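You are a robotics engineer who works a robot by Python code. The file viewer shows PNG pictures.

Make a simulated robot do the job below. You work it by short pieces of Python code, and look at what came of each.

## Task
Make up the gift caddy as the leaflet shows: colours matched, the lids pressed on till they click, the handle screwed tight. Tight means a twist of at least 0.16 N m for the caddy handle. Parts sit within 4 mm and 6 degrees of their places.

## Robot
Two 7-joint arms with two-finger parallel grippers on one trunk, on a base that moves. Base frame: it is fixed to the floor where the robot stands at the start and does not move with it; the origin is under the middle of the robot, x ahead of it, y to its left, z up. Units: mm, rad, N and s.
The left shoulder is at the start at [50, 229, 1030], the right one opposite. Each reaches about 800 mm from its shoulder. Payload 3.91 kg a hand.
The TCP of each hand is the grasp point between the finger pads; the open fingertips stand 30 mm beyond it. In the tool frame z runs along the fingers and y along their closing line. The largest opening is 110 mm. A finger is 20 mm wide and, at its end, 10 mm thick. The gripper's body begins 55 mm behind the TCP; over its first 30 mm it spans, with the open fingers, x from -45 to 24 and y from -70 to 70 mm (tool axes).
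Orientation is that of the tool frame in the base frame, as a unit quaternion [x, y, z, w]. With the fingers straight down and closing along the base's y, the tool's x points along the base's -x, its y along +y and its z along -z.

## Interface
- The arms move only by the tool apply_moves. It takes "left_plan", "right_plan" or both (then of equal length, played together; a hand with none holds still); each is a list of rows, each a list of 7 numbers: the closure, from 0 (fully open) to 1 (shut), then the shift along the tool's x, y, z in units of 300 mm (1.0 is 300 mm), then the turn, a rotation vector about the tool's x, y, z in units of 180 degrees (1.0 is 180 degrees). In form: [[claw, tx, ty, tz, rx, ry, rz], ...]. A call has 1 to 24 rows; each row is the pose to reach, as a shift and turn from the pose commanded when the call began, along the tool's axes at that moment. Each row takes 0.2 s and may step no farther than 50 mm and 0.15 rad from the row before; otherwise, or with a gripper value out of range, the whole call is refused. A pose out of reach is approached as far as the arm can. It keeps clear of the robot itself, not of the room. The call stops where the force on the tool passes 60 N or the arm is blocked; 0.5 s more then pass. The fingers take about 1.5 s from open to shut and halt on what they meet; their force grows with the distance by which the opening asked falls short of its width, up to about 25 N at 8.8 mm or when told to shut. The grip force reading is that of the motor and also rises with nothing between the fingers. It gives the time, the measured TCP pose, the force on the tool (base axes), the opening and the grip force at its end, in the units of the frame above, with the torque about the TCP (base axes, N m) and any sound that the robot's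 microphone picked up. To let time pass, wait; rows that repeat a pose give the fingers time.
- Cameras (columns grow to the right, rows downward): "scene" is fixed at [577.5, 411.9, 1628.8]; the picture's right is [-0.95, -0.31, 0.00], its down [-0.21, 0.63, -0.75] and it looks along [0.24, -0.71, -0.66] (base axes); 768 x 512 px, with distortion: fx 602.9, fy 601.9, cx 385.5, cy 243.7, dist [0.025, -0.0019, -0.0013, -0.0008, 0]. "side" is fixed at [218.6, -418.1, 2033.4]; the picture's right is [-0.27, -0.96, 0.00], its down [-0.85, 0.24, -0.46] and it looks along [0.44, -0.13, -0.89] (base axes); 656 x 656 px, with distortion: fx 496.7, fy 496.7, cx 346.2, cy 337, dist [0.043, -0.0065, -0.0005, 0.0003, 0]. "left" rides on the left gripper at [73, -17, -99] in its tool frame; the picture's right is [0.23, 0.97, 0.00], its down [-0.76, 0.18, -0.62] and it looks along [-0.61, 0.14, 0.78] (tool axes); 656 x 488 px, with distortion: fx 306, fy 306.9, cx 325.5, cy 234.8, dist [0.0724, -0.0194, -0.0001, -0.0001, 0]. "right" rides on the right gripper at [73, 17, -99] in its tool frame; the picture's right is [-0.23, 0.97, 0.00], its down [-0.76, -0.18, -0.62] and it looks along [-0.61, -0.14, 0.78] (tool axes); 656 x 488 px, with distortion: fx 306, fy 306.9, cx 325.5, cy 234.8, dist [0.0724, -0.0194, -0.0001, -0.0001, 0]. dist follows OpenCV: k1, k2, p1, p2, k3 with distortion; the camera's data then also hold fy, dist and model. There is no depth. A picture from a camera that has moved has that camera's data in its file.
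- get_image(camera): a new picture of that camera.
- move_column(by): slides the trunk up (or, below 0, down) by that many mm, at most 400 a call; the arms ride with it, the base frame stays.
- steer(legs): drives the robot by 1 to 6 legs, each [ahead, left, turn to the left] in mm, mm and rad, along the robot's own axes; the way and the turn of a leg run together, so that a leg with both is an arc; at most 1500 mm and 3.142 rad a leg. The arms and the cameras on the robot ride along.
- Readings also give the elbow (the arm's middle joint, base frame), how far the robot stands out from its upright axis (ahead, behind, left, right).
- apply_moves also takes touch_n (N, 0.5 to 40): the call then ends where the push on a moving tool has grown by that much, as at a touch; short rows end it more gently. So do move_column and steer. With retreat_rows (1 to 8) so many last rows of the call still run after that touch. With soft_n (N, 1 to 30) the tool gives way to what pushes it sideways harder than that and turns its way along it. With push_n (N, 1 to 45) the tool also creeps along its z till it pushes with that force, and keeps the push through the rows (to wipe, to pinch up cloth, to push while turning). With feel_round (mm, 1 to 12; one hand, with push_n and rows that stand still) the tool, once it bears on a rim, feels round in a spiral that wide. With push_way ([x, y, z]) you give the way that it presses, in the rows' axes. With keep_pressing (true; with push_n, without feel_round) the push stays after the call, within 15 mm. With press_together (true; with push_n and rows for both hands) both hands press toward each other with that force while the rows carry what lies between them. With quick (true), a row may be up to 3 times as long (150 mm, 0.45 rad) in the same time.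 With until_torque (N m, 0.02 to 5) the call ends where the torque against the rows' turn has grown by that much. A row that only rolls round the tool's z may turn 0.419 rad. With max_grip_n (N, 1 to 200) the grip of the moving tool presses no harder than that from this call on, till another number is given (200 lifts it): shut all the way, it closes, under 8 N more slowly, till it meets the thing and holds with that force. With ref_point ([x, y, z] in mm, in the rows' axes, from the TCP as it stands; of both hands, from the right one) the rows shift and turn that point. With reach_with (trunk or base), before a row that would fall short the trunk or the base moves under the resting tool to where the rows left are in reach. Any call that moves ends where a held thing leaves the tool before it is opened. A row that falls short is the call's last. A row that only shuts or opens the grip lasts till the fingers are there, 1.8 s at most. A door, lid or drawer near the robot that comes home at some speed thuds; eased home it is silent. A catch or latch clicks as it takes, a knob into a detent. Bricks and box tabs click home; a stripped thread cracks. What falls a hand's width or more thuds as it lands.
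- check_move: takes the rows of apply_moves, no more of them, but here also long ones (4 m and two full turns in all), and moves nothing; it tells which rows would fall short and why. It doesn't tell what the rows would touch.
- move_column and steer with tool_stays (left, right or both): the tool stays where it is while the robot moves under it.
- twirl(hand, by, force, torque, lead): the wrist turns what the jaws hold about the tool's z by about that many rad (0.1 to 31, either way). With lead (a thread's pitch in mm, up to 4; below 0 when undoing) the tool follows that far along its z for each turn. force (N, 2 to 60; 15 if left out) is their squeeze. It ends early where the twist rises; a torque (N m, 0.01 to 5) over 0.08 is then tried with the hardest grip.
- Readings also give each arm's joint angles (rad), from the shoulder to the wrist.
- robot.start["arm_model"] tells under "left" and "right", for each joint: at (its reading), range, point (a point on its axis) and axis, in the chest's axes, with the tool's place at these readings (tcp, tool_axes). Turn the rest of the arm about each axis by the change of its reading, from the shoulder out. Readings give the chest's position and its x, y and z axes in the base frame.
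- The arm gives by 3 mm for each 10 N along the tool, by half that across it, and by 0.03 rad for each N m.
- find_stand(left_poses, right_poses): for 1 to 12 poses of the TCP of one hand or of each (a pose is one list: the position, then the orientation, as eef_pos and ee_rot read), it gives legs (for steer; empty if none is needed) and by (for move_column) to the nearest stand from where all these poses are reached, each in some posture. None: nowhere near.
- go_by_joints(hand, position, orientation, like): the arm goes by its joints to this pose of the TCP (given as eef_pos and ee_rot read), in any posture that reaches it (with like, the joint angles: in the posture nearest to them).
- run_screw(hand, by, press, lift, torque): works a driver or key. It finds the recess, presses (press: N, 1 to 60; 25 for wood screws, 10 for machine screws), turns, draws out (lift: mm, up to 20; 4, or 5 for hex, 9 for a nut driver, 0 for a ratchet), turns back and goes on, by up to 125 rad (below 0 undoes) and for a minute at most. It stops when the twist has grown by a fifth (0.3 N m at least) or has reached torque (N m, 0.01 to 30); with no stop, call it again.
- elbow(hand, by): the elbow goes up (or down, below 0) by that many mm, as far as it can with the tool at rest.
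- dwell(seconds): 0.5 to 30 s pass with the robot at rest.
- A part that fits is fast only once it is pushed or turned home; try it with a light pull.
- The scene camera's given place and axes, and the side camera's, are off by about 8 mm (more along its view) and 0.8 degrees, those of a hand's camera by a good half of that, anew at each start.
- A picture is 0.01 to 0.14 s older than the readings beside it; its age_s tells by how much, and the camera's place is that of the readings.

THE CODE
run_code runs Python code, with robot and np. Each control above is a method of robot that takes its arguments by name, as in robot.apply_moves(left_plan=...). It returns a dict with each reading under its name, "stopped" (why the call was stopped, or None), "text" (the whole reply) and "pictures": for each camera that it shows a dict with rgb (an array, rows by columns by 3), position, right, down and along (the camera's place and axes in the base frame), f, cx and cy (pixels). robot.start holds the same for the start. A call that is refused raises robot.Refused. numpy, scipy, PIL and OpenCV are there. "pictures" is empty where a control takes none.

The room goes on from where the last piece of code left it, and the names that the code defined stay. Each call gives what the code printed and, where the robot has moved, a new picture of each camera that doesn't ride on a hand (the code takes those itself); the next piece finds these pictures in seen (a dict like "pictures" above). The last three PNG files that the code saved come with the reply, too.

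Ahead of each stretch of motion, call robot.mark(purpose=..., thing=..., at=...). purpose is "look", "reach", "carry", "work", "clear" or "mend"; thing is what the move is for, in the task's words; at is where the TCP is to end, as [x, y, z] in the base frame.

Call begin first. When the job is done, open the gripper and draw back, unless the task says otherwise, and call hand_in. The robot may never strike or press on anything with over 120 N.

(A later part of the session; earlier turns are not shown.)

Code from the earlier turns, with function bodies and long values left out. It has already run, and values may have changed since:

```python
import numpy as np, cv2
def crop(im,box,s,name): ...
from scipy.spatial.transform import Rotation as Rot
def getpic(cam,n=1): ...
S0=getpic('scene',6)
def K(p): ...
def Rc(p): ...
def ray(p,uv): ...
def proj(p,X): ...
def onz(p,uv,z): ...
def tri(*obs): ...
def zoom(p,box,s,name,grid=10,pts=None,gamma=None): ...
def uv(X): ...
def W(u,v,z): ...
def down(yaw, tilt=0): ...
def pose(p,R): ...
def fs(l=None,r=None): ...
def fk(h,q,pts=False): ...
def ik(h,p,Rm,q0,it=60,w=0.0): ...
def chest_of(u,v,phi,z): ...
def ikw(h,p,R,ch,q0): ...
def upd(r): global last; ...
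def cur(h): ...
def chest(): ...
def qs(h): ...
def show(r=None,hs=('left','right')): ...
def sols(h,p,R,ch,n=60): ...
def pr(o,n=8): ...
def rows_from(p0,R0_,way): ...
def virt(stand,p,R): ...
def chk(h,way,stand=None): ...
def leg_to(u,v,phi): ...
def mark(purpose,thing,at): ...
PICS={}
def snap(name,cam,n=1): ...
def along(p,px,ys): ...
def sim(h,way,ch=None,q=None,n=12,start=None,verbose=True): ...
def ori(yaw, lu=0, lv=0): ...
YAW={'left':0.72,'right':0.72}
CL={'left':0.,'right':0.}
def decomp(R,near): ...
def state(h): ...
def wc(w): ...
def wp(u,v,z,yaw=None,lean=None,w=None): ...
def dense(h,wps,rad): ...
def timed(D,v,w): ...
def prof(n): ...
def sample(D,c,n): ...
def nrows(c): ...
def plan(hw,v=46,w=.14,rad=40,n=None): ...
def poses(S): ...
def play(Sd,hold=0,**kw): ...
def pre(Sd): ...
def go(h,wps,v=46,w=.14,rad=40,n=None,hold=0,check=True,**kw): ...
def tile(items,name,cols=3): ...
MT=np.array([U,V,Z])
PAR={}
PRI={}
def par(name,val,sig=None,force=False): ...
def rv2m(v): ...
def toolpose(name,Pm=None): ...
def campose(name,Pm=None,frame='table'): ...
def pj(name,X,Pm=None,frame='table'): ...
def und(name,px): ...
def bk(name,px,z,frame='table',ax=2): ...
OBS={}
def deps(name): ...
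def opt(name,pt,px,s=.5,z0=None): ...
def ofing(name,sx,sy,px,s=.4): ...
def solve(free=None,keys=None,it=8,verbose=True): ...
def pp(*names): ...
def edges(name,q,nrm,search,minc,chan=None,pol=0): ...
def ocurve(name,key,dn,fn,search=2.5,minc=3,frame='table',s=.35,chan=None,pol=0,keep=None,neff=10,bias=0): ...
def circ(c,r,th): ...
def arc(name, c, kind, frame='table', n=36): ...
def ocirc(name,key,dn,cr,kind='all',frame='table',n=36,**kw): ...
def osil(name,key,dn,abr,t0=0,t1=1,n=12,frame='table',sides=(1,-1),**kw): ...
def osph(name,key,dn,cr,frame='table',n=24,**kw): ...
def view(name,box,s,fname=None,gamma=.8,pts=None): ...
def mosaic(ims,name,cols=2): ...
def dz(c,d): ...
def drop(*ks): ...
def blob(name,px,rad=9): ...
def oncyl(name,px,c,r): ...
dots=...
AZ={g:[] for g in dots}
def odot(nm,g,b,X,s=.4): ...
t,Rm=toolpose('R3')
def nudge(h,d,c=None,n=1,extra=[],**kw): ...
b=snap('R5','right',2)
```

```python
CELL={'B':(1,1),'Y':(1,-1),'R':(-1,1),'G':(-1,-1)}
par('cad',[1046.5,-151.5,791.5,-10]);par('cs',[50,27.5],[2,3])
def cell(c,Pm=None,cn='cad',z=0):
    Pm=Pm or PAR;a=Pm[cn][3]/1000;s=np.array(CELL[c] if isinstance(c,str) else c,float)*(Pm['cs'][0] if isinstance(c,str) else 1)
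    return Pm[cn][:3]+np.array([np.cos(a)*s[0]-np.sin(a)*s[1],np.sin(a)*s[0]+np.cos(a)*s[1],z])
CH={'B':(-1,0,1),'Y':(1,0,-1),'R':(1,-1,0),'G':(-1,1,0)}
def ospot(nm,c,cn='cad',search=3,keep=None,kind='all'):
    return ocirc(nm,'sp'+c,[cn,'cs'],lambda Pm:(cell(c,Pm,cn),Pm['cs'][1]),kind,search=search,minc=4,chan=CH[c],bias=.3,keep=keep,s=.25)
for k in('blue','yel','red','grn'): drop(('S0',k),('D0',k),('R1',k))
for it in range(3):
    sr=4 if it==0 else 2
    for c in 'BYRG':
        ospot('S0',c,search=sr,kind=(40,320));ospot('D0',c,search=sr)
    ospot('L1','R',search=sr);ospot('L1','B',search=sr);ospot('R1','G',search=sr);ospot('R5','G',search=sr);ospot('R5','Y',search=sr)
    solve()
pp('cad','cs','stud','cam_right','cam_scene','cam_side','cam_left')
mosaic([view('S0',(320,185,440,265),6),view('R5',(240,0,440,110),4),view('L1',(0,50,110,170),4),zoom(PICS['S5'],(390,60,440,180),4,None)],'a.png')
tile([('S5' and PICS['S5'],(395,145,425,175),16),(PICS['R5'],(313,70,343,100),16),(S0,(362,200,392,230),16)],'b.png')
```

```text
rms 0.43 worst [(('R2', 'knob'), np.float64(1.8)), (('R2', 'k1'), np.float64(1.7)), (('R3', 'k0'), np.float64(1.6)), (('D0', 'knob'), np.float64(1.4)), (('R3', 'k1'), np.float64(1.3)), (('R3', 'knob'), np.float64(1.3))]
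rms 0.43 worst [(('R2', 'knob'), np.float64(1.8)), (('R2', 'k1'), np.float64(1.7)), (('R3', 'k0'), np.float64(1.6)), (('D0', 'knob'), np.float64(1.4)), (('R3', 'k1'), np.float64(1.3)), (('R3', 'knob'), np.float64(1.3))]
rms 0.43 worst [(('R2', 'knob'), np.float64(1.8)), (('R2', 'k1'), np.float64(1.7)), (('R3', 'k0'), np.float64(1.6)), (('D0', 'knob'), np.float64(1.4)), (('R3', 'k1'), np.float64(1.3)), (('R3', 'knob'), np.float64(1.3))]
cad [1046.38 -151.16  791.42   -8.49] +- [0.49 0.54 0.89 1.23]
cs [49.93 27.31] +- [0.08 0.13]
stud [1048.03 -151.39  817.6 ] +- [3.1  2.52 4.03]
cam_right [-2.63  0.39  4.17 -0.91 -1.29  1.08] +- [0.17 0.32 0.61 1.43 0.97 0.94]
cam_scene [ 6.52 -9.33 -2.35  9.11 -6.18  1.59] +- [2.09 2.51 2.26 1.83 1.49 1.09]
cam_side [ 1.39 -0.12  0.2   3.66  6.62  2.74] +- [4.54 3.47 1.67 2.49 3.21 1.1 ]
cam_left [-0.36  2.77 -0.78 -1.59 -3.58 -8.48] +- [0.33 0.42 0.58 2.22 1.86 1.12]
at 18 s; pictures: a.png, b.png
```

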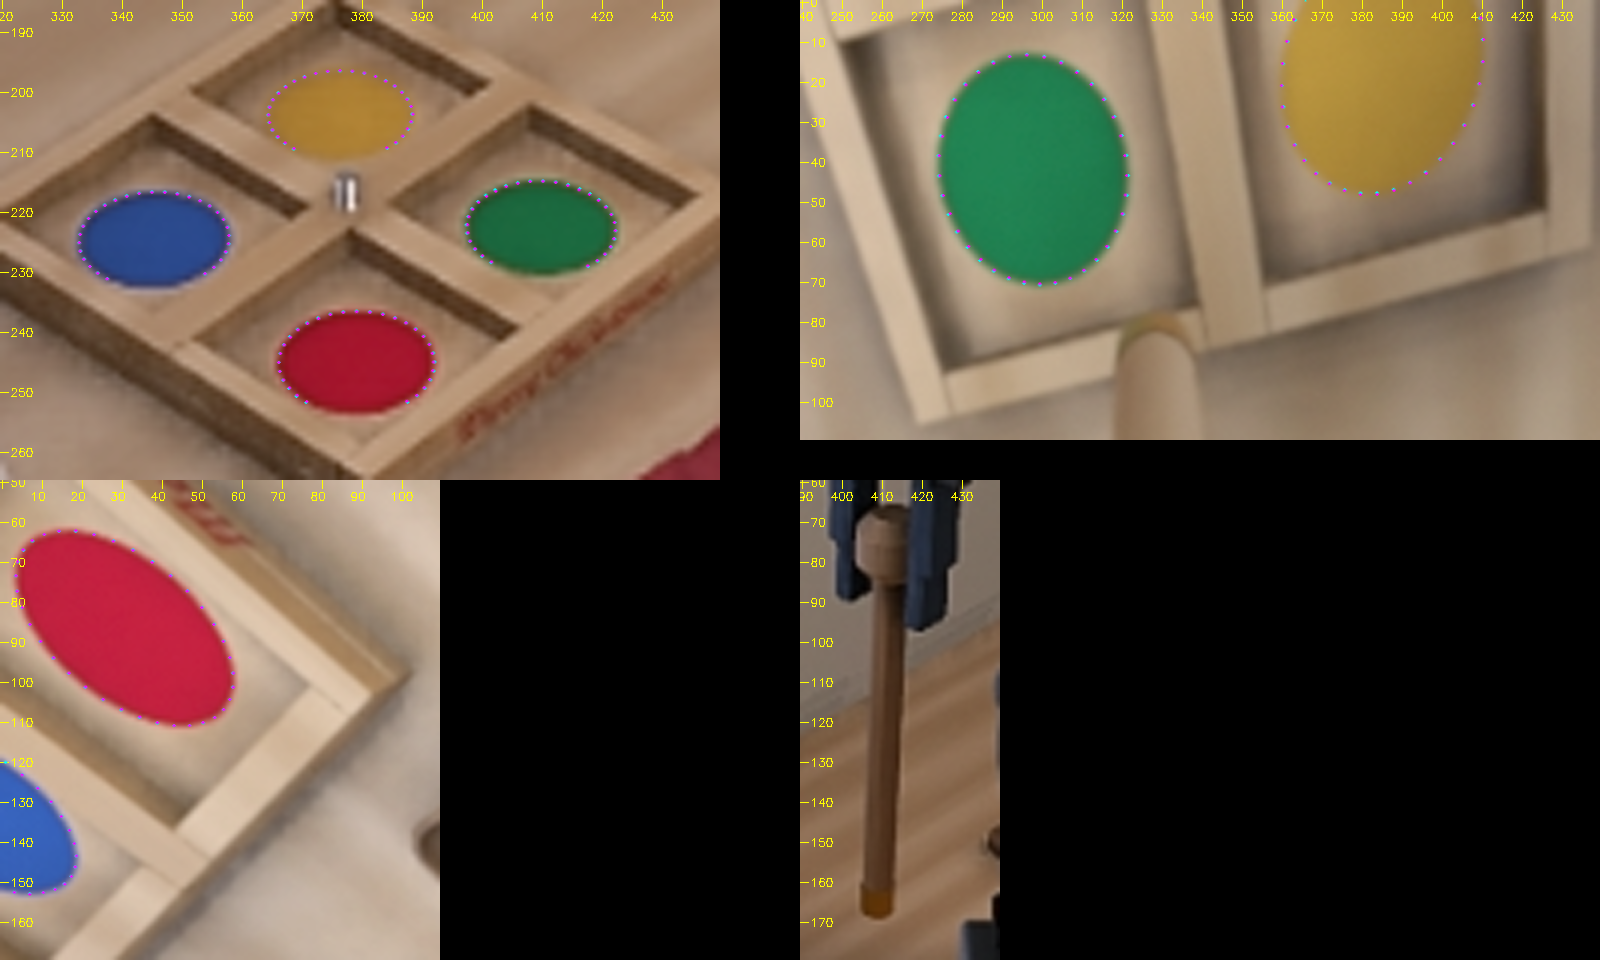

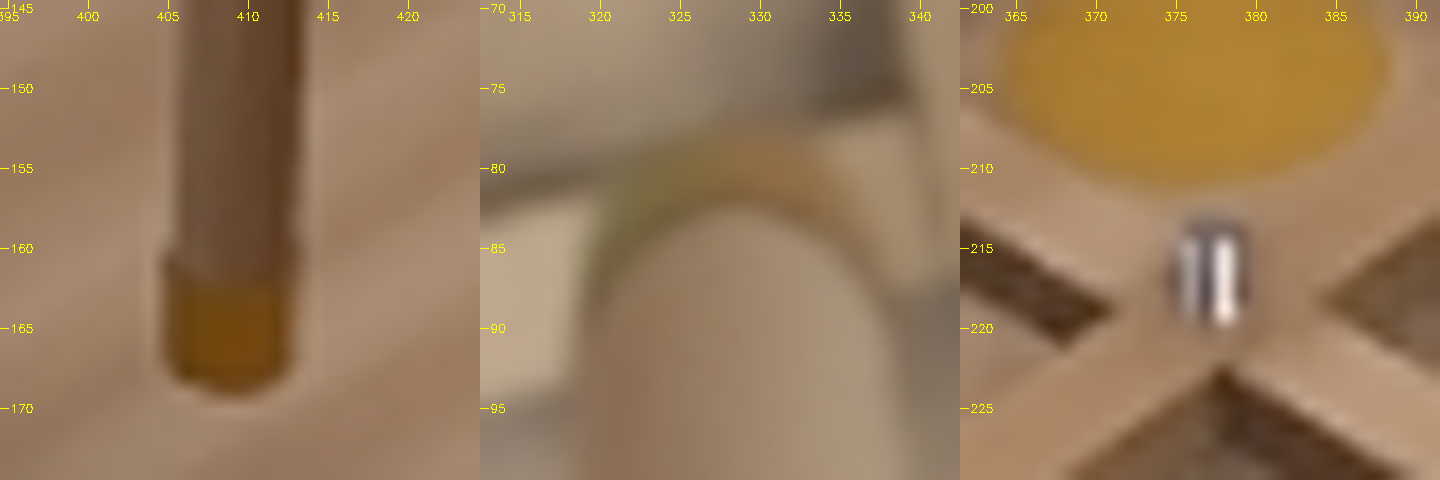

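```python
def t2w(nm,X,Pm):
    t,R=toolpose(nm,Pm);return t+R@np.asarray(X)
par('foot',[0,0,200],[2,2,5]);par('fer',[8.6,16],[.5,2]);par('ktop',[0,0,-17.4],[1,.5,1])
def ofoot(Rn,Sn,sr=2):
    ocirc(Rn,'f0',['foot','fer'],lambda Pm:(Pm['foot'],Pm['fer'][0]),(-60,60),frame='tool',search=sr,minc=1.5,chan=(1,.5,-1.5))
    ocirc(Rn,'f1',['foot','fer','hs'],lambda Pm:(dz(Pm['foot'],-Pm['fer'][1]),8.0),(-60,60),frame='tool',search=sr,minc=1.5,chan=(0,.3,1))
    osil(Rn,'rod',['foot','ktop','hs'],lambda Pm:(Pm['ktop'],Pm['foot'],Pm['hs'][4]),.35,.85,frame='tool',search=sr,minc=2,chan=(1,0,-1))
    ocirc(Rn,'k0',['ktop','hs'],lambda Pm:(Pm['ktop'],Pm['hs'][0]),(-110,110),frame='tool',search=sr,minc=2)
    ocirc(Rn,'k1',['ktop','hs'],lambda Pm:(dz(Pm['ktop'],Pm['hs'][2]),Pm['hs'][1]),(-60,60),frame='tool',search=sr,minc=1.5)
    if Sn:
        d=deps(Rn)+['foot','fer','ktop','hs']
        ocirc(Sn,'f0',d,lambda Pm:(t2w(Rn,Pm['foot'],Pm),Pm['fer'][0]),(-70,70),search=sr,minc=3,s=.25)
        osil(Sn,'rod',d,lambda Pm:(t2w(Rn,Pm['ktop'],Pm),t2w(Rn,Pm['foot'],Pm),Pm['hs'][4]),.3,.88,search=sr,minc=3,s=.3)
for it in range(2): ofoot('R5','S5');solve()
pp('foot','ktop','fer','hs','cad')
f=PAR['foot'];c=PAR['cad'];Rh=MT@ori(5.4).as_matrix();tgt=np.array([c[0],c[1],838])-Rh@f;print(tgt)
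mark('carry','caddy handle',W(*tgt))
r=go('right',[wp(*tgt,yaw=5.4,lean=(0,0))],v=30)
b=snap('R6','right',2);deps('R6');snap('S6','scene',3)
for it in range(2):
    for c_ in 'BYRG': ospot('R6',c_,search=3 if it==0 else 2,keep=lambda q:np.abs(q[:,0]-329)>14)
    ofoot('R6','S6');solve()
pp('foot','ktop','cad','cam_right','pose_R6');print('foot - stud',t2w('R6',PAR['foot'],PAR)-PAR['cad'][:3])
mosaic([view('R6',(220,0,440,290),4),view('S6',(350,105,410,235),9)],'a.png')
```

```text
rms 0.57 worst [(('R5', 'k1'), np.float64(3.7)), (('R5', 'f0'), np.float64(2.9)), (('R2', 'knob'), np.float64(2.0)), (('R5', 'k0'), np.float64(1.9)), (('R2', 'k1'), np.float64(1.7)), (('R3', 'k0'), np.float64(1.6))]
rms 0.56 worst [(('R5', 'k1'), np.float64(3.6)), (('R5', 'f0'), np.float64(2.3)), (('R2', 'knob'), np.float64(2.0)), (('R5', 'k0'), np.float64(2.0)), (('R5', 'f1'), np.float64(1.8)), (('R2', 'k1'), np.float64(1.7))]
foot [  1.08   0.04 203.53] +- [0.34 0.18 0.84]
ktop [  0.22  -0.17 -18.01] +- [0.39 0.11 0.57]
fer [ 8.2  16.76] +- [0.23 1.21]
hs [  9.9   16.8    8.06  24.45   7.89 218.16] +- [0.06 0.09 0.1  0.21 0.09 9.94]
cad [1046.41 -150.92  790.78   -8.54] +- [0.47 0.49 0.76 1.22]
[1047.06396385 -151.77960598 1041.53037799]
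rows 7
stopped: None
  > right joints allow a turn about the tool's z of: [5.236, -0.873]
right uvz [1046.6 -147.7 1043.6] z [ 0.001  0.004 -1.   ] x [-0.639  0.769  0.002] w 32.9 gf 24.9 F [-0.6 -0.1 -1.1] T [0.   0.   0.01] 
    q [2.056, -0.215, 2.34, 1.04, 0.817, 1.328, -2.079] elb [ 762. -220. 1292.]
base [ 401.4 -301. ] 0.722 chest z 1161.4 t 19.3
    state [1046.55  -147.676 1043.6      5.405   -0.001   -0.004    1.   ]
rms 0.68 worst [(('R5', 'k1'), np.float64(3.9)), (('R6', 'k1'), np.float64(3.6)), (('R6', 'f1'), np.float64(2.8)), (('R5', 'f0'), np.float64(2.5)), (('R2', 'knob'), np.float64(2.0)), (('R5', 'f1'), np.float64(2.0))]
rms 0.68 worst [(('R5', 'k1'), np.float64(4.0)), (('R6', 'k1'), np.float64(3.2)), (('R6', 'f1'), np.float64(3.0)), (('R5', 'f0'), np.float64(2.6)), (('R5', 'f1'), np.float64(2.1)), (('R2', 'knob'), np.float64(2.1))]
foot [  0.65   0.09 204.09] +- [0.32 0.16 0.73]
ktop [  0.38   0.07 -18.18] +- [0.37 0.11 0.56]
cad [1046.32 -150.69  790.6    -7.62] +- [0.36 0.39 0.7  1.03]
cam_right [-2.32  0.41  4.8  -1.97  0.43  2.26] +- [0.14 0.28 0.53 1.13 0.78 0.8 ]
pose_R6 [ 0.05 -0.29 -0.44 -0.45 -0.14 -0.62] +- [0.33 0.34 0.32 0.85 0.85 0.82]
foot - stud [ 0.47168942  4.27689337 47.42251905]
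at 19 s; pictures: scene, side, a.png
```

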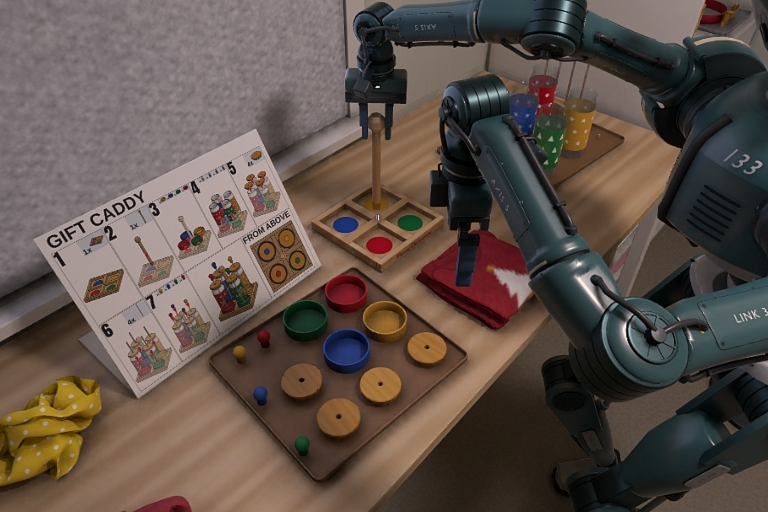

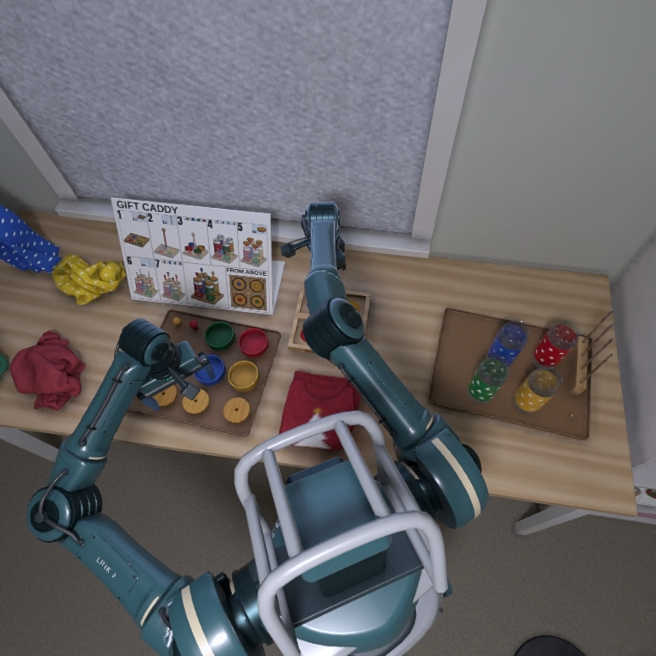

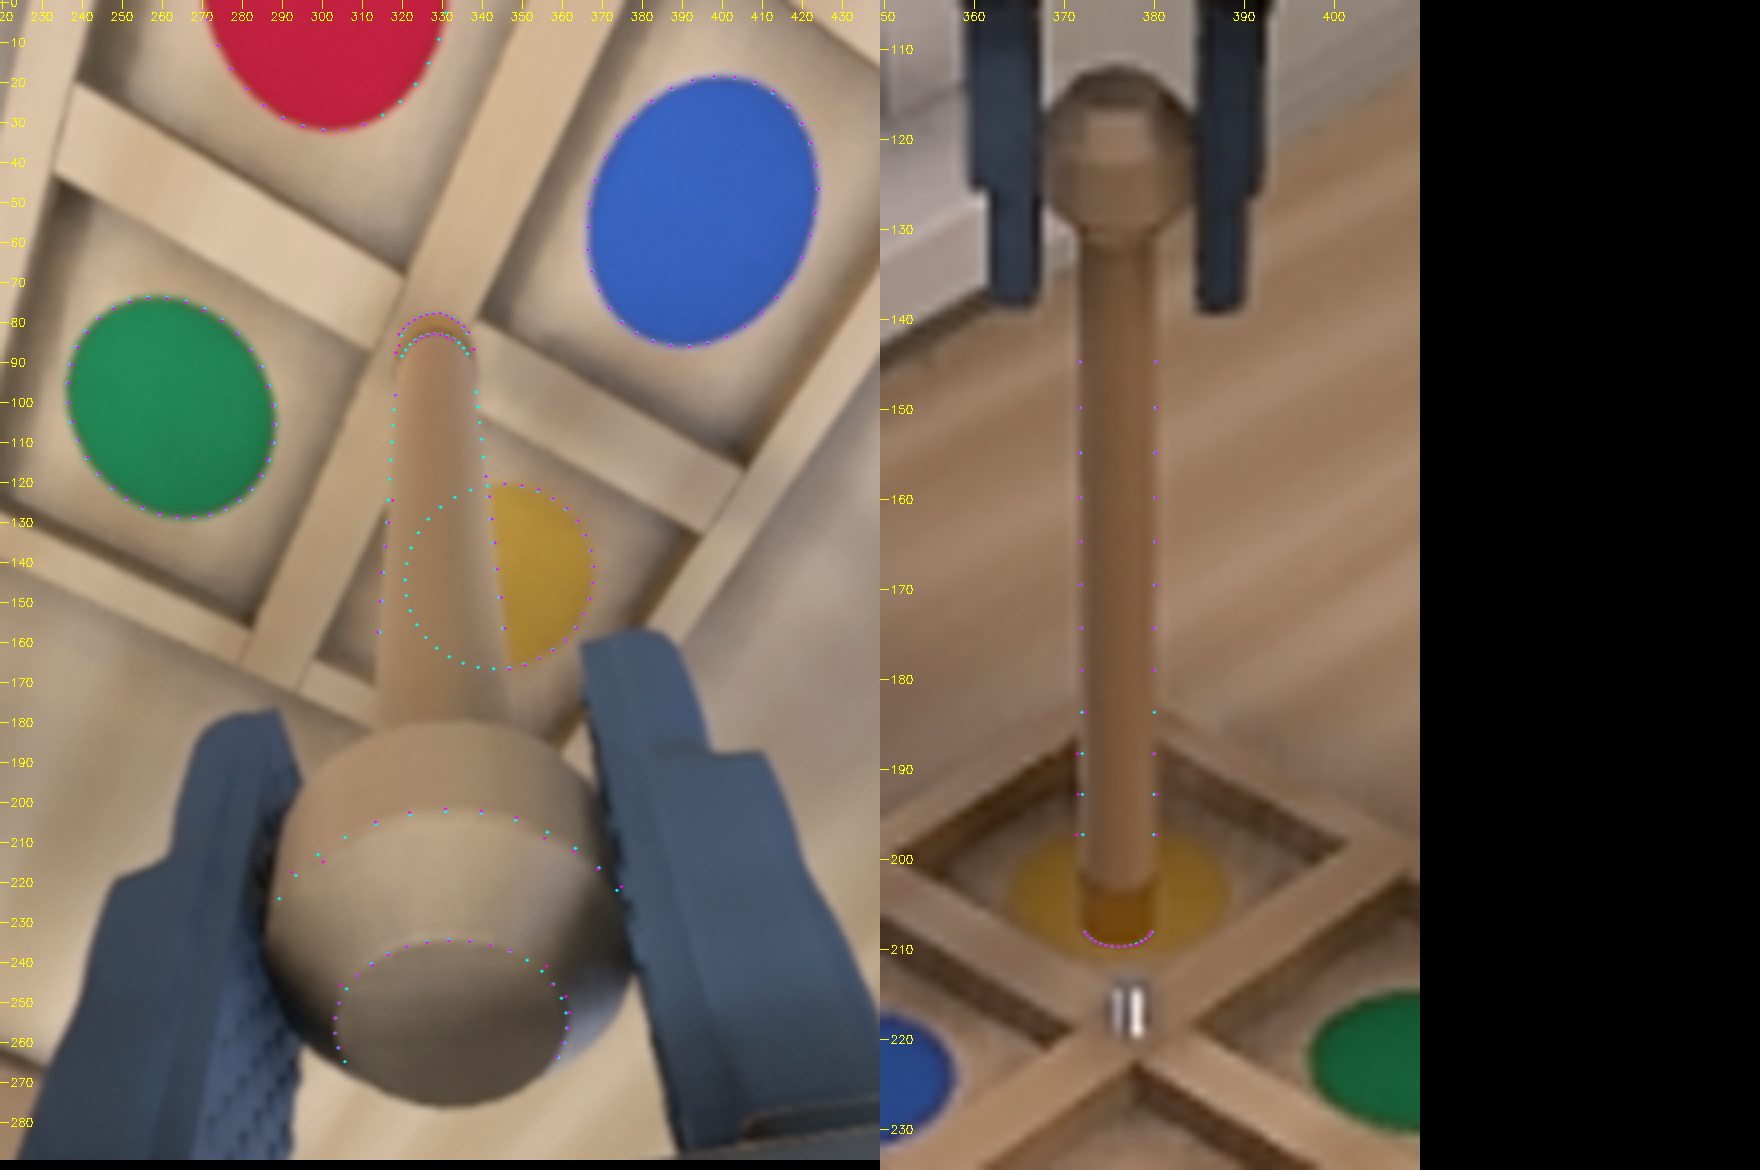

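```python
drop(('R5','k1'),('R6','k1'),('R5','f1'),('R6','f1'));solve(verbose=False)
def fine(h,nm,tgt,Rt,n=3,c=None,hold=0,**kw):
    # move by (target - fitted pose of picture nm); tgt in table frame
    t,Rm=toolpose(nm) if nm else (uv(cur(h)[0]),MT@cur(h)[1].as_matrix())
    d=Rm.T@(np.array(tgt)-t);rv=Rot.from_matrix(Rm.T@MT@Rt.as_matrix()).as_rotvec();c=CL[h] if c is None else c
    s=np.cumsum(prof(n));s=s/s[-1];s=np.r_[s,[1]*hold]
    rows=[[float(c)]+[float(x) for x in np.r_[d*k/300,rv*k/np.pi]] for k in s]
    r=upd(robot.apply_moves(**{h+'_plan':rows},**kw));CL[h]=c;show(r,(h,));return r
f=PAR['foot'];c=PAR['cad'];Rt=ori(5.4);tgt=np.array([c[0],c[1],822])-MT@Rt.as_matrix()@f;print(tgt,f)
mark('carry','caddy handle',W(*tgt))
r=fine('right','R6',tgt,Rt)
b=snap('R7','right',2);deps('R7');snap('S7','scene',3)
for it in range(2):
    for c_ in 'BYRG': ospot('R7',c_,search=3 if it==0 else 2,keep=lambda q:np.abs(q[:,0]-329)>18)
    ofoot('R7',None);drop(('R7','k1'),('R7','f1'))
    osil('S7','rod',deps('R7')+['foot','ktop','hs'],lambda Pm:(t2w('R7',Pm['ktop'],Pm),t2w('R7',Pm['foot'],Pm),Pm['hs'][4]),.3,.88,search=2,minc=3,s=.3);solve()
pp('foot','ktop','cad','pose_R7');print('foot - stud',t2w('R7',PAR['foot'],PAR)-PAR['cad'][:3],PICS['R7']['alt'])
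mosaic([view('R7',(220,0,440,190),4),view('S7',(355,180,400,230),16)],'a.png')
```

```text
[1046.57221142 -151.20482585 1026.09003113] [  0.55856323   0.1522403  204.09003113]
stopped: None
  > right joints allow a turn about the tool's z of: [5.236, -0.873]
right uvz [1045.6 -153.8 1025.3] z [-0.001  0.004 -1.   ] x [-0.637  0.771  0.004] w 32.9 gf 25.1 F [ 0.3  0.  -0.9] T [0.02 0.01 0.03] 
    q [2.04, -0.22, 2.349, 1.079, 0.829, 1.286, -2.098] elb [ 761. -216. 1286.]
base [ 401.4 -301. ] 0.722 chest z 1161.4 t 20.4
rms 0.56 worst [(('R5', 'f0'), np.float64(2.7)), (('R2', 'knob'), np.float64(2.0)), (('R5', 'k0'), np.float64(1.9)), (('S7', 'rod-'), np.float64(1.7)), (('R2', 'k1'), np.float64(1.7)), (('R3', 'k0'), np.float64(1.6))]
rms 0.56 worst [(('R5', 'f0'), np.float64(2.7)), (('R2', 'knob'), np.float64(2.0)), (('R5', 'k0'), np.float64(1.9)), (('R2', 'k1'), np.float64(1.7)), (('R3', 'k0'), np.float64(1.6)), (('R6', 'rod-'), np.float64(1.6))]
foot [  0.38   0.13 203.86] +- [0.32 0.15 0.73]
ktop [  0.47   0.14 -18.27] +- [0.38 0.1  0.56]
cad [1046.3  -150.8   790.65   -7.36] +- [0.31 0.35 0.68 0.95]
pose_R7 [ 0.05  0.14  0.19  0.01 -0.41 -0.35] +- [0.29 0.3  0.3  0.84 0.83 0.74]
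foot - stud [-0.44985786 -0.1716076  30.8037876 ] (array([1045.59022127, -153.75935476, 1025.3       ]), array([1046.24790622, -151.36213887, 1024.93790597]))
at 20 s; pictures: scene, side, a.png
```

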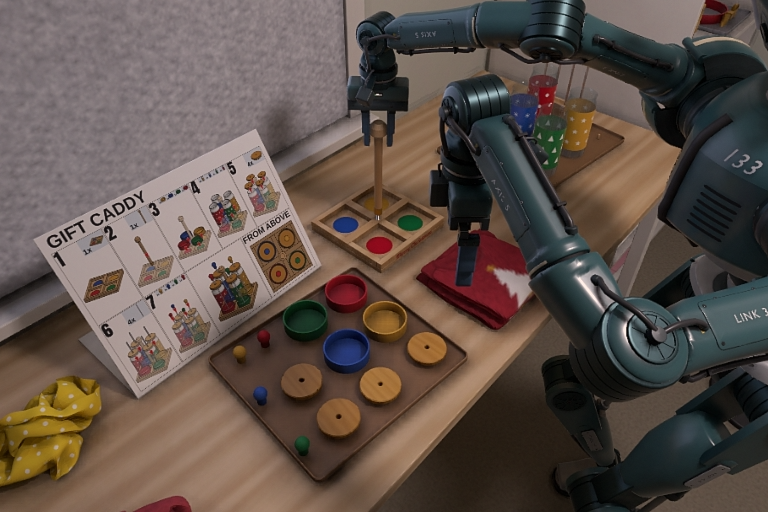

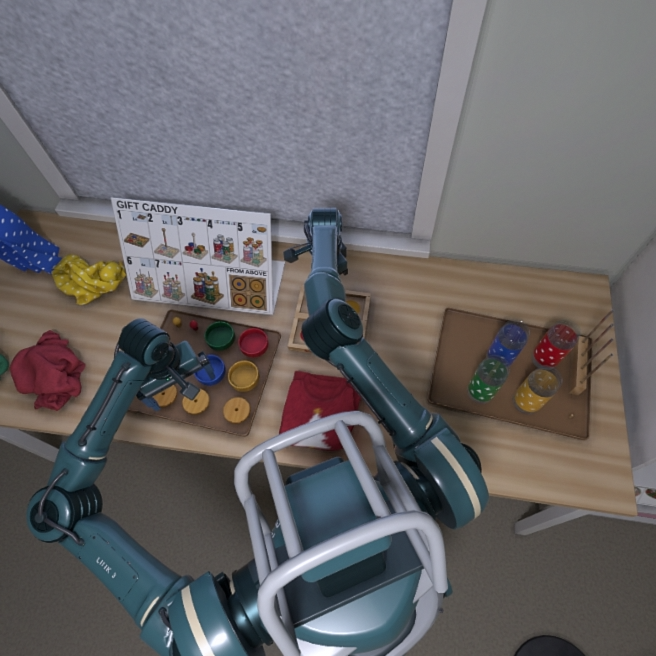

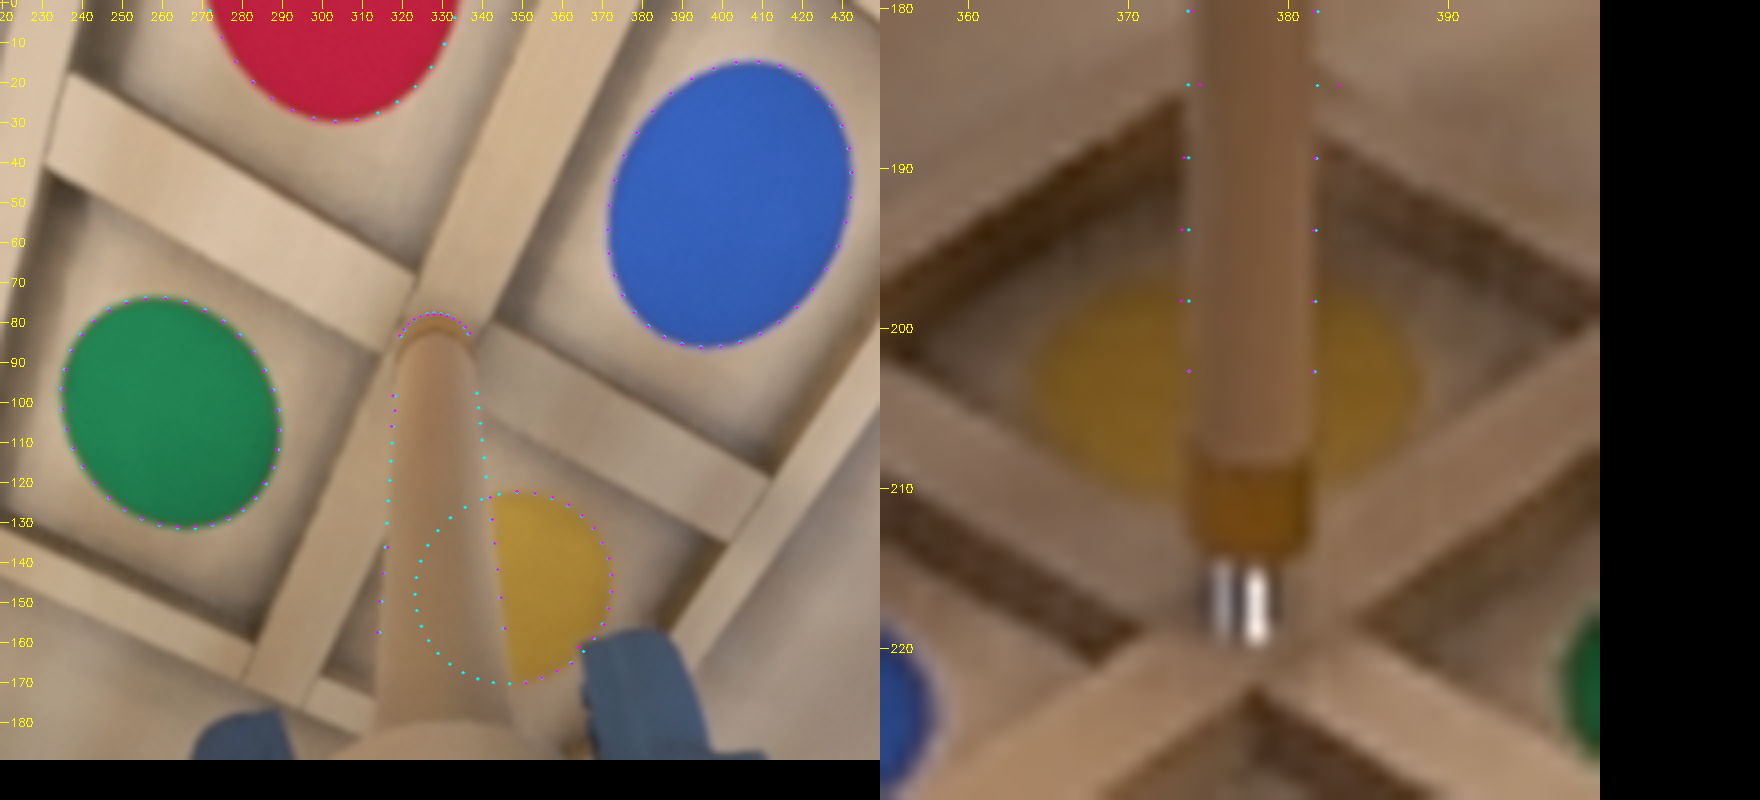

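```python
for k in PRI:
    if k.startswith('pose_'): PRI[k][1][:3]=.6
def deps(name):
    p=PICS[name]
    if 'hand' in p:
        par('pose_'+name,np.zeros(6),[.6,.6,.6,1.1,1.1,1.1]);return ['cam_'+p['cam'],'pose_'+name]
    return ['cam_'+p['cam']]
def shift(h,dts,c=None,**kw):
    # rows given as shifts in the table frame
    Rm=MT@cur(h)[1].as_matrix();cs=[CL[h] if c is None else c]*len(dts) if np.ndim(c)==0 else c
    rows=[[float(cc)]+[float(x) for x in Rm.T@np.array(d,float)/300]+[0,0,0] for d,cc in zip(dts,cs)]
    r=upd(robot.apply_moves(**{h+'_plan':rows},**kw));CL[h]=cs[-1];show(r,(h,));return r
mark('carry','caddy handle',W(1046.4,-151,1010))
r=shift('right',[(.45,.15,-z) for z in np.arange(2,22.1,2)],touch_n=3)
print('foot z',cur('right')[0][2]-203.9)
b=snap('S8','scene',2);zoom(b,(355,180,400,230),14,'a.png')
```

```text
stopped: stopped in row 8 (right hand): the force on the tool changed by as much as was asked; the commanded pose now lies on the row's line, as far along as the tool got
  > right joints allow a turn about the tool's z of: [5.236, -0.873]
  > stopped in row 8 (right hand): the force on the tool changed by as much as was asked; the commanded pose now lies on the row's line, as far along as the tool got
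right uvz [1047.2 -153.  1014.9] z [-0.001  0.004 -1.   ] x [-0.637  0.77   0.004] w 32.9 gf 24.9 F [ 1.6  1.6 -0.9] T [-0.04 -0.03  0.02] 
    q [2.025, -0.222, 2.353, 1.086, 0.836, 1.264, -2.101] elb [ 761. -214. 1280.]
base [ 401.4 -301. ] 0.722 chest z 1161.3 t 22.4
foot z 811.0
at 22 s; pictures: scene, side, a.png
```

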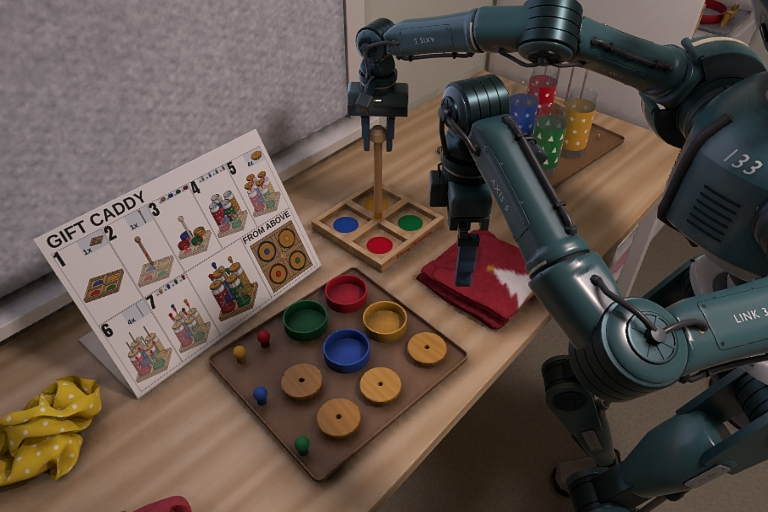

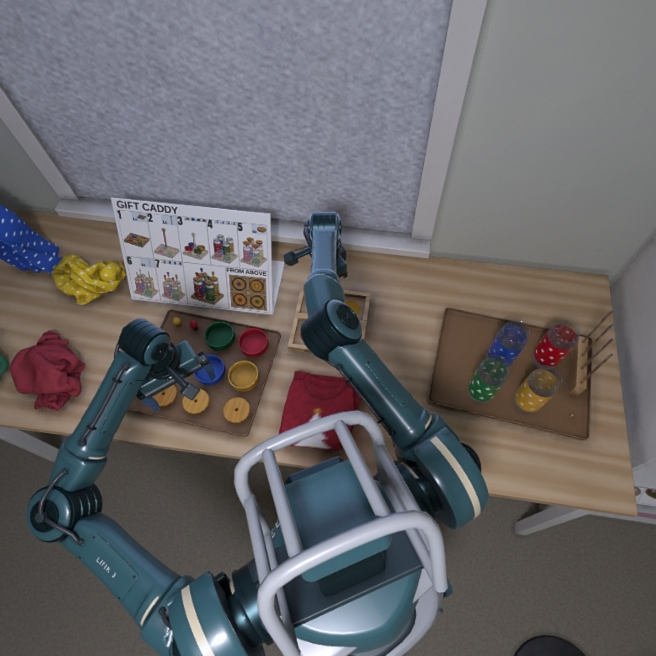

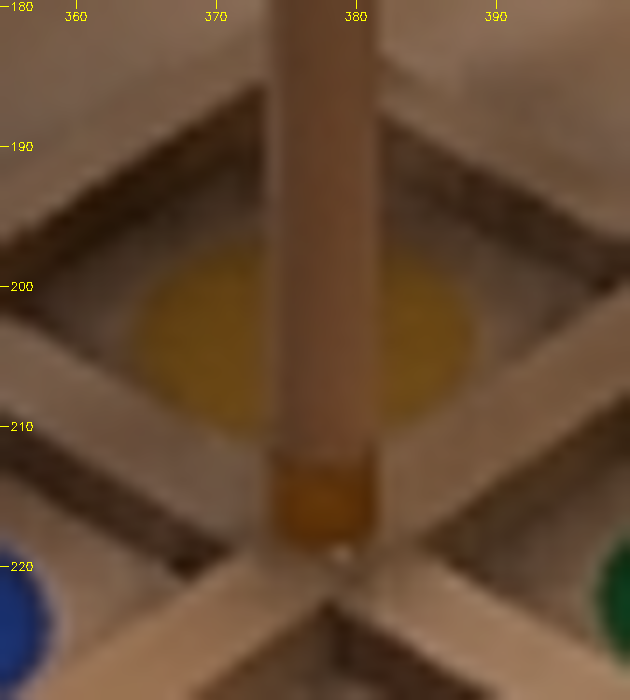

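```python
def turn(h,angs,d=(0,0,0),c=None,**kw):
    Rm=MT@cur(h)[1].as_matrix();dd=Rm.T@np.array(d,float)/300;c=CL[h] if c is None else c
    rows=[[float(c)]+[float(x) for x in dd]+[0,0,float(a/np.pi)] for a in angs]
    y0=state(h)[3];q0=qs(h)[6]
    r=upd(robot.apply_moves(**{h+'_plan':rows},**kw));CL[h]=c
    YAW[h]=y0-(qs(h)[6]-q0);show(r,(h,));print('yaw',state(h)[3].round(3),'turned',round(y0-state(h)[3],3));return r
mark('work','caddy handle',W(1046.4,-151,1008))
r=turn('right',[0,0]+list(np.arange(1,23)*.22),d=(.3,1.0,0),push_n=10,until_torque=.12)
b=snap('S9','scene',1);a=snap('R9','right',1);mosaic([zoom(b,(305,170,450,280),5,None),zoom(a,(180,0,480,290),2,None)],'a.png')
```

```text
stopped: None
  > right joints allow a turn about the tool's z of: [0.349, -5.76]
right uvz [1046.3 -151.2 1012.3] z [ 0.009  0.    -1.   ] x [-0.846 -0.534 -0.008] w 32.7 gf 25.1 F [1.4 0.6 6.3] T [ 0.15 -0.08  0.01] 
    q [1.761, -0.36, 1.792, 1.08, 1.34, 1.513, 2.606] elb [ 748. -177. 1213.]
base [ 401.4 -301. ] 0.722 chest z 1160.4 t 27.6
yaw 0.563 turned 4.84
at 28 s; pictures: scene, side, a.png
```

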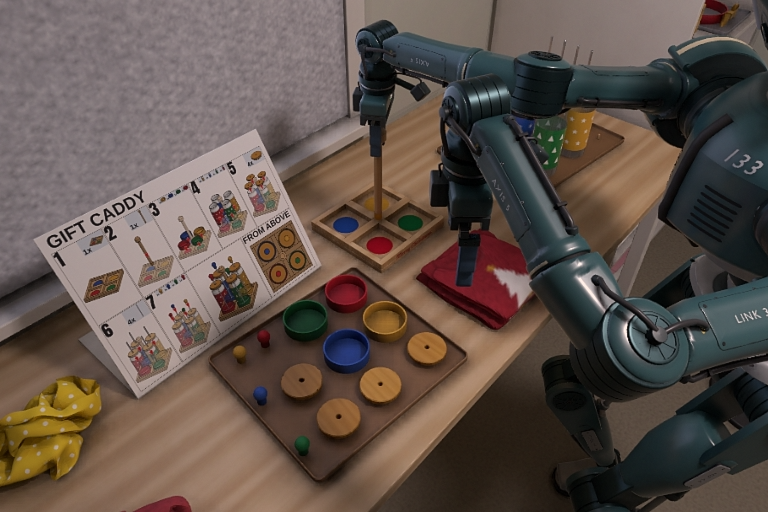

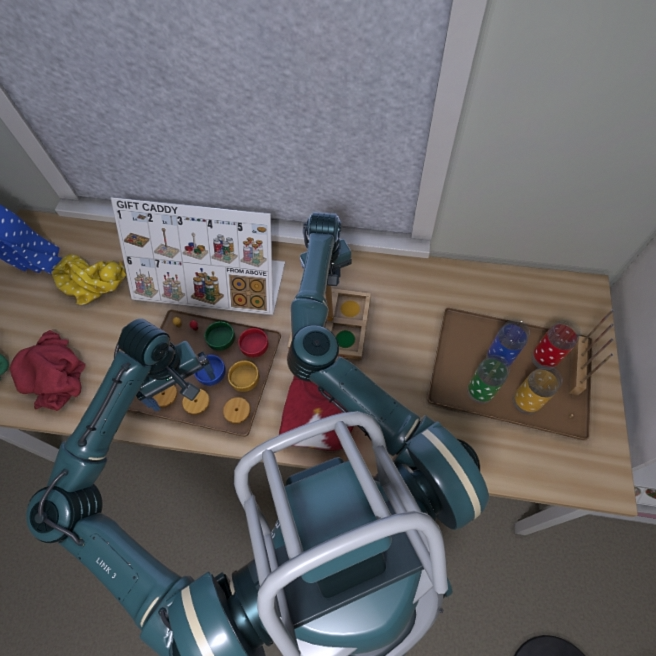

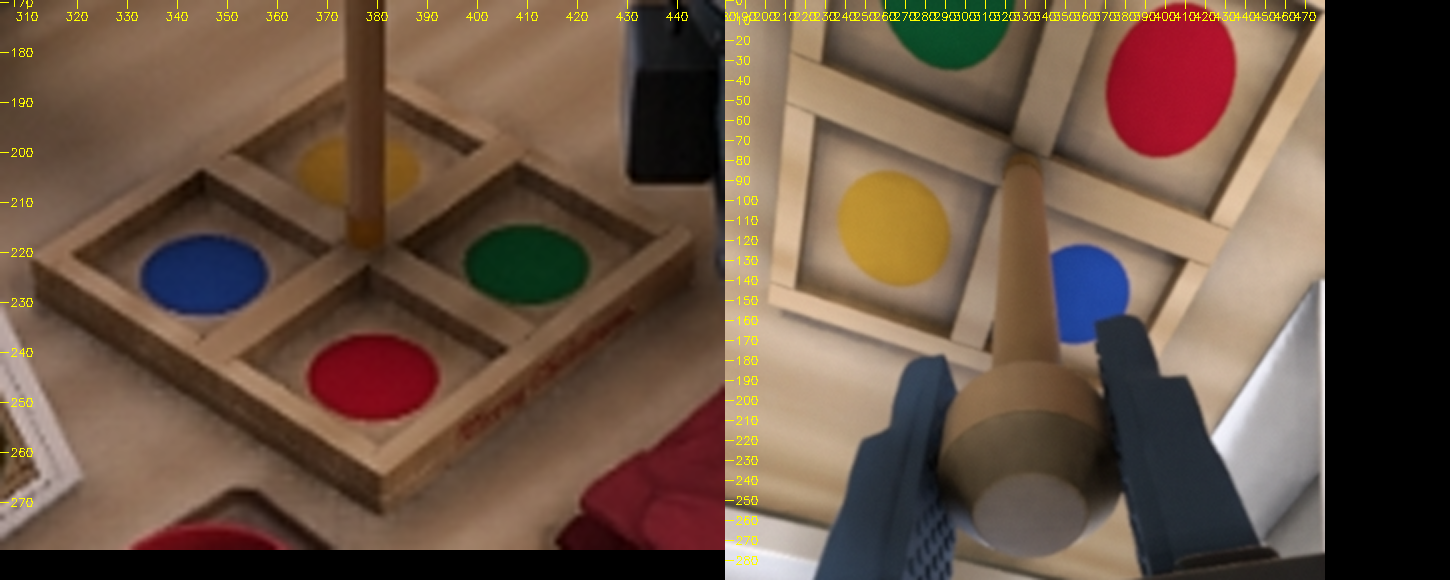

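```python
def regrip(h,back,w=46,up=1.0):
    n=int(np.ceil(back/.41));c=wc(w)
    rows=[[c,0,0,0,0,0,0]]+[[c,0,0,-up/300,0,0,float(-back*(i+1)/n/np.pi)] for i in range(n)]
    rows+=[rows[-1],[1.0]+rows[-1][1:]]
    y0=state(h)[3];r=upd(robot.apply_moves(**{h+'_plan':rows}));CL[h]=1.;YAW[h]=y0+back;show(r,(h,));return r
mark('work','caddy handle',W(1046.4,-151,1008))
r=regrip('right',4.9)
if not r['stopped']:
    r=turn('right',[0,0]+list(np.arange(1,23)*.22),push_n=10,until_torque=.12)
b=snap('S10','scene',1);a=snap('R10','right',1);mosaic([zoom(b,(305,170,450,280),5,None),zoom(a,(180,0,480,290),2,None)],'a.png')
```

```text
stopped: None
  > right joints allow a turn about the tool's z of: [5.236, -0.873]
right uvz [1046.1 -151.1 1009. ] z [ 0.005  0.003 -1.   ] x [-0.68   0.734 -0.001] w 32.7 gf 24.8 F [1.4 1.7 0.3] T [ 0.04 -0.04  0.01] 
    q [1.937, -0.284, 2.176, 1.089, 1.016, 1.326, -2.222] elb [ 754. -197. 1259.]
base [ 401.4 -301. ] 0.722 chest z 1161.5 t 32.4
stopped: None
  > right joints allow a turn about the tool's z of: [0.349, -5.585]
right uvz [1046.7 -151.6 1006.8] z [ 0.01   0.003 -1.   ] x [-0.811 -0.585 -0.01 ] w 32.6 gf 24.9 F [ 3.6  2.4 10.6] T [-0.01  0.18  0.04] 
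    q [1.719, -0.368, 1.735, 1.089, 1.398, 1.531, 2.532] elb [ 745. -178. 1201.]
base [ 401.4 -301. ] 0.722 chest z 1161.4 t 37.7
yaw 0.625 turned 4.834
at 38 s; pictures: scene, side, a.png
```

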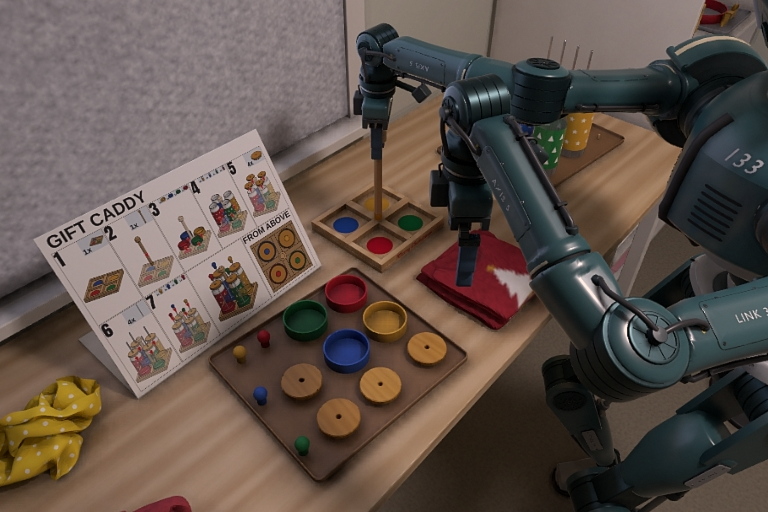

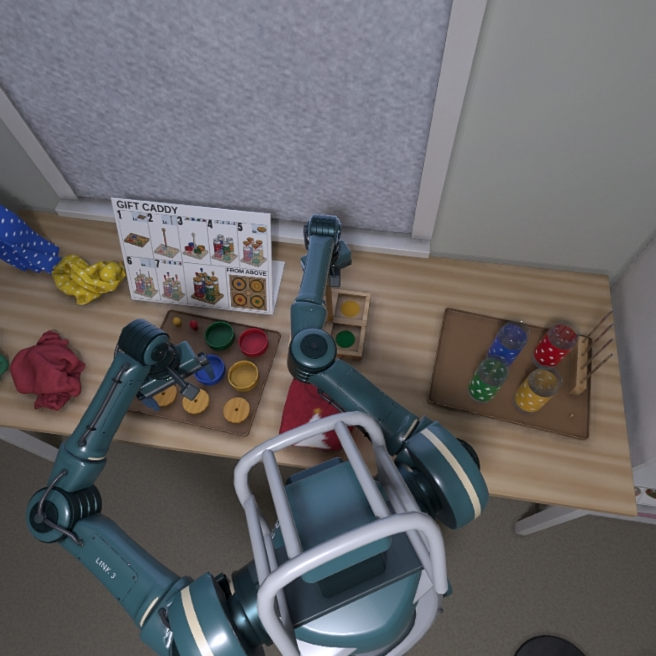

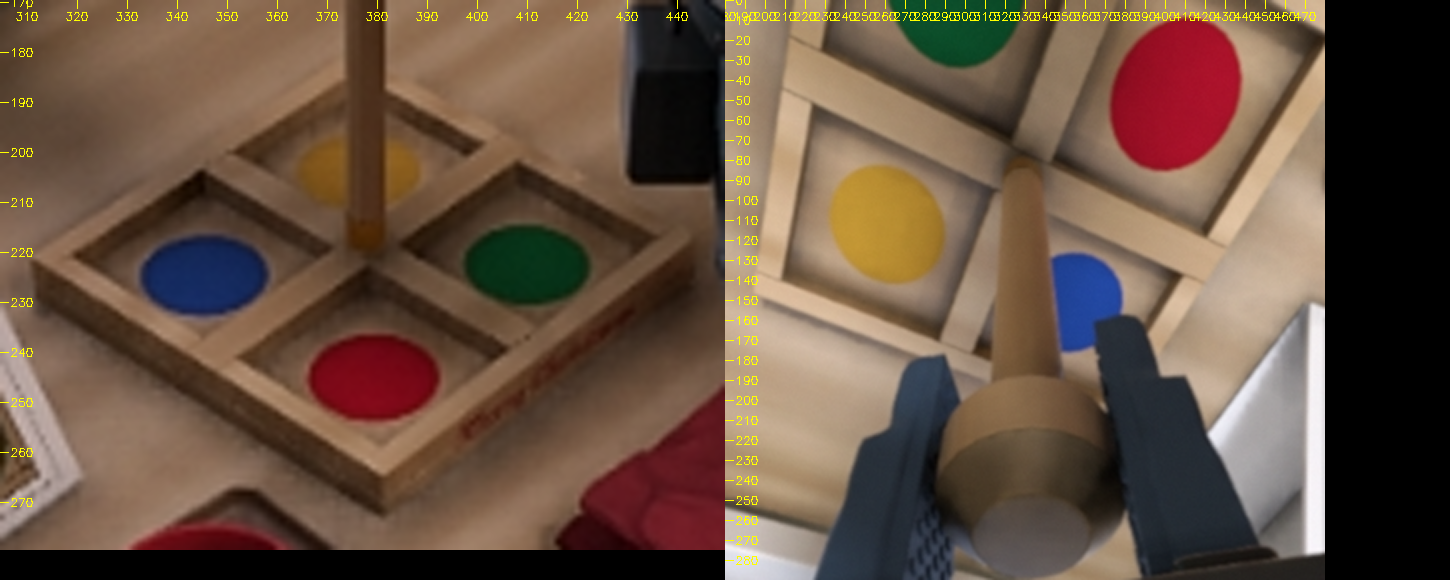

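```python
for nm in('R9','R10'):
    deps(nm);par('kt'+nm,[.4,0,-20 if nm=='R9' else -24],[1,1,5])
    for it in range(3):
        for c_ in 'BYRG': ospot(nm,c_,search=4 if it==0 else 2,keep=lambda q:(np.abs(q[:,0]-329)>22)&~((q[:,0]>360)&(q[:,1]>150)))
        ocirc(nm,'k0',['kt'+nm,'hs'],lambda Pm,nm=nm:(Pm['kt'+nm],Pm['hs'][0]),'all',frame='tool',search=5 if it==0 else 2,minc=2)
        solve(verbose=it==2)
    print(nm,PAR['kt'+nm].round(1),t2w(nm,PAR['kt'+nm],PAR).round(1),PAR['pose_'+nm].round(1))
pp('cad','cam_right')
for nm in('S8','S9','S10'):
    im=PICS[nm]['rgb'].astype(float)[205:224,376:380].mean(1);print(nm,(im[:,2]/im[:,0]*100).round())
```

```text
rms 0.56 worst [(('R5', 'f0'), np.float64(2.7)), (('R2', 'knob'), np.float64(2.0)), (('R5', 'k0'), np.float64(1.9)), (('R2', 'k1'), np.float64(1.7)), (('R3', 'k0'), np.float64(1.6)), (('R6', 'rod-'), np.float64(1.6))]
R9 [ -0.3  -0.1 -18.1] [1046.1 -150.4 1030.5] [ 0.1  0.5 -0.5  0.6 -0.1  0.2]
rms 0.56 worst [(('R5', 'f0'), np.float64(2.7)), (('R2', 'knob'), np.float64(2.0)), (('R5', 'k0'), np.float64(1.9)), (('R2', 'k1'), np.float64(1.7)), (('R10', 'k0'), np.float64(1.6)), (('R3', 'k0'), np.float64(1.6))]
R10 [ -1.1  -0.1 -22.4] [1046.4 -150.4 1028.8] [ 0.  -0.   0.4  0.3  0.2 -1.1]
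cad [1046.3  -150.99  790.82   -7.38] +- [0.31 0.3  0.69 0.92]
cam_right [-2.35  0.25  4.73 -0.96  0.34  1.9 ] +- [0.14 0.27 0.51 1.02 0.78 0.75]
S8 [41. 41. 41. 40. 39. 39. 39. 37. 23. 13. 11.  9.  9. 14. 41. 48. 52. 53. 46.]
S9 [37. 37. 37. 38. 37. 37. 36. 35. 28. 15.  9.  8.  6.  8. 18. 39. 48. 53. 46.]
S10 [38. 38. 39. 38. 38. 38. 38. 38. 34. 19. 13.  8.  5.  7. 12. 32. 43. 52. 48.]
at 38 s; pictures: none, as the robot has not moved
```

```python
def regrip(h,back,w=46,d=(0,0,1.0)):
    n=int(np.ceil(back/.41));c=wc(w);dd=[float(x) for x in (MT@cur(h)[1].as_matrix()).T@np.array(d,float)/300]
    rows=[[c,0,0,0,0,0,0]]+[[c]+dd+[0,0,float(-back*(i+1)/n/np.pi)] for i in range(n)]
    rows+=[rows[-1],[1.0]+rows[-1][1:]]
    y0=state(h)[3];r=upd(robot.apply_moves(**{h+'_plan':rows}));CL[h]=1.;YAW[h]=y0+back;show(r,(h,));return r
mark('work','caddy handle',W(1046.4,-151,1008))
r=regrip('right',4.85,d=(.6,.5,5))
if not r['stopped']:
    r=turn('right',[0,0]+list(np.arange(1,23)*.2),push_n=10,until_torque=.12)
b=snap('S11','scene',1);a=snap('R11','right',1);mosaic([zoom(b,(305,170,450,280),5,None),zoom(a,(180,0,480,290),2,None)],'a.png')
```

```text
Traceback (most recent call last):
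  File "code33", line 8, in <module>
    r=regrip('right',4.85,d=(.6,.5,5))
  File "code33", line 6, in regrip
    y0=state(h)[3];r=upd(robot.apply_moves(**{h+'_plan':rows}));CL[h]=1.;YAW[h]=y0+back;show(r,(h,));return r
                         ~~~~~~~~~~~~~~~~~^^^^^^^^^^^^^^^^^^^^
Refused: row 2 steps farther than a row can; nothing moved
at 38 s; pictures: scene, side
```

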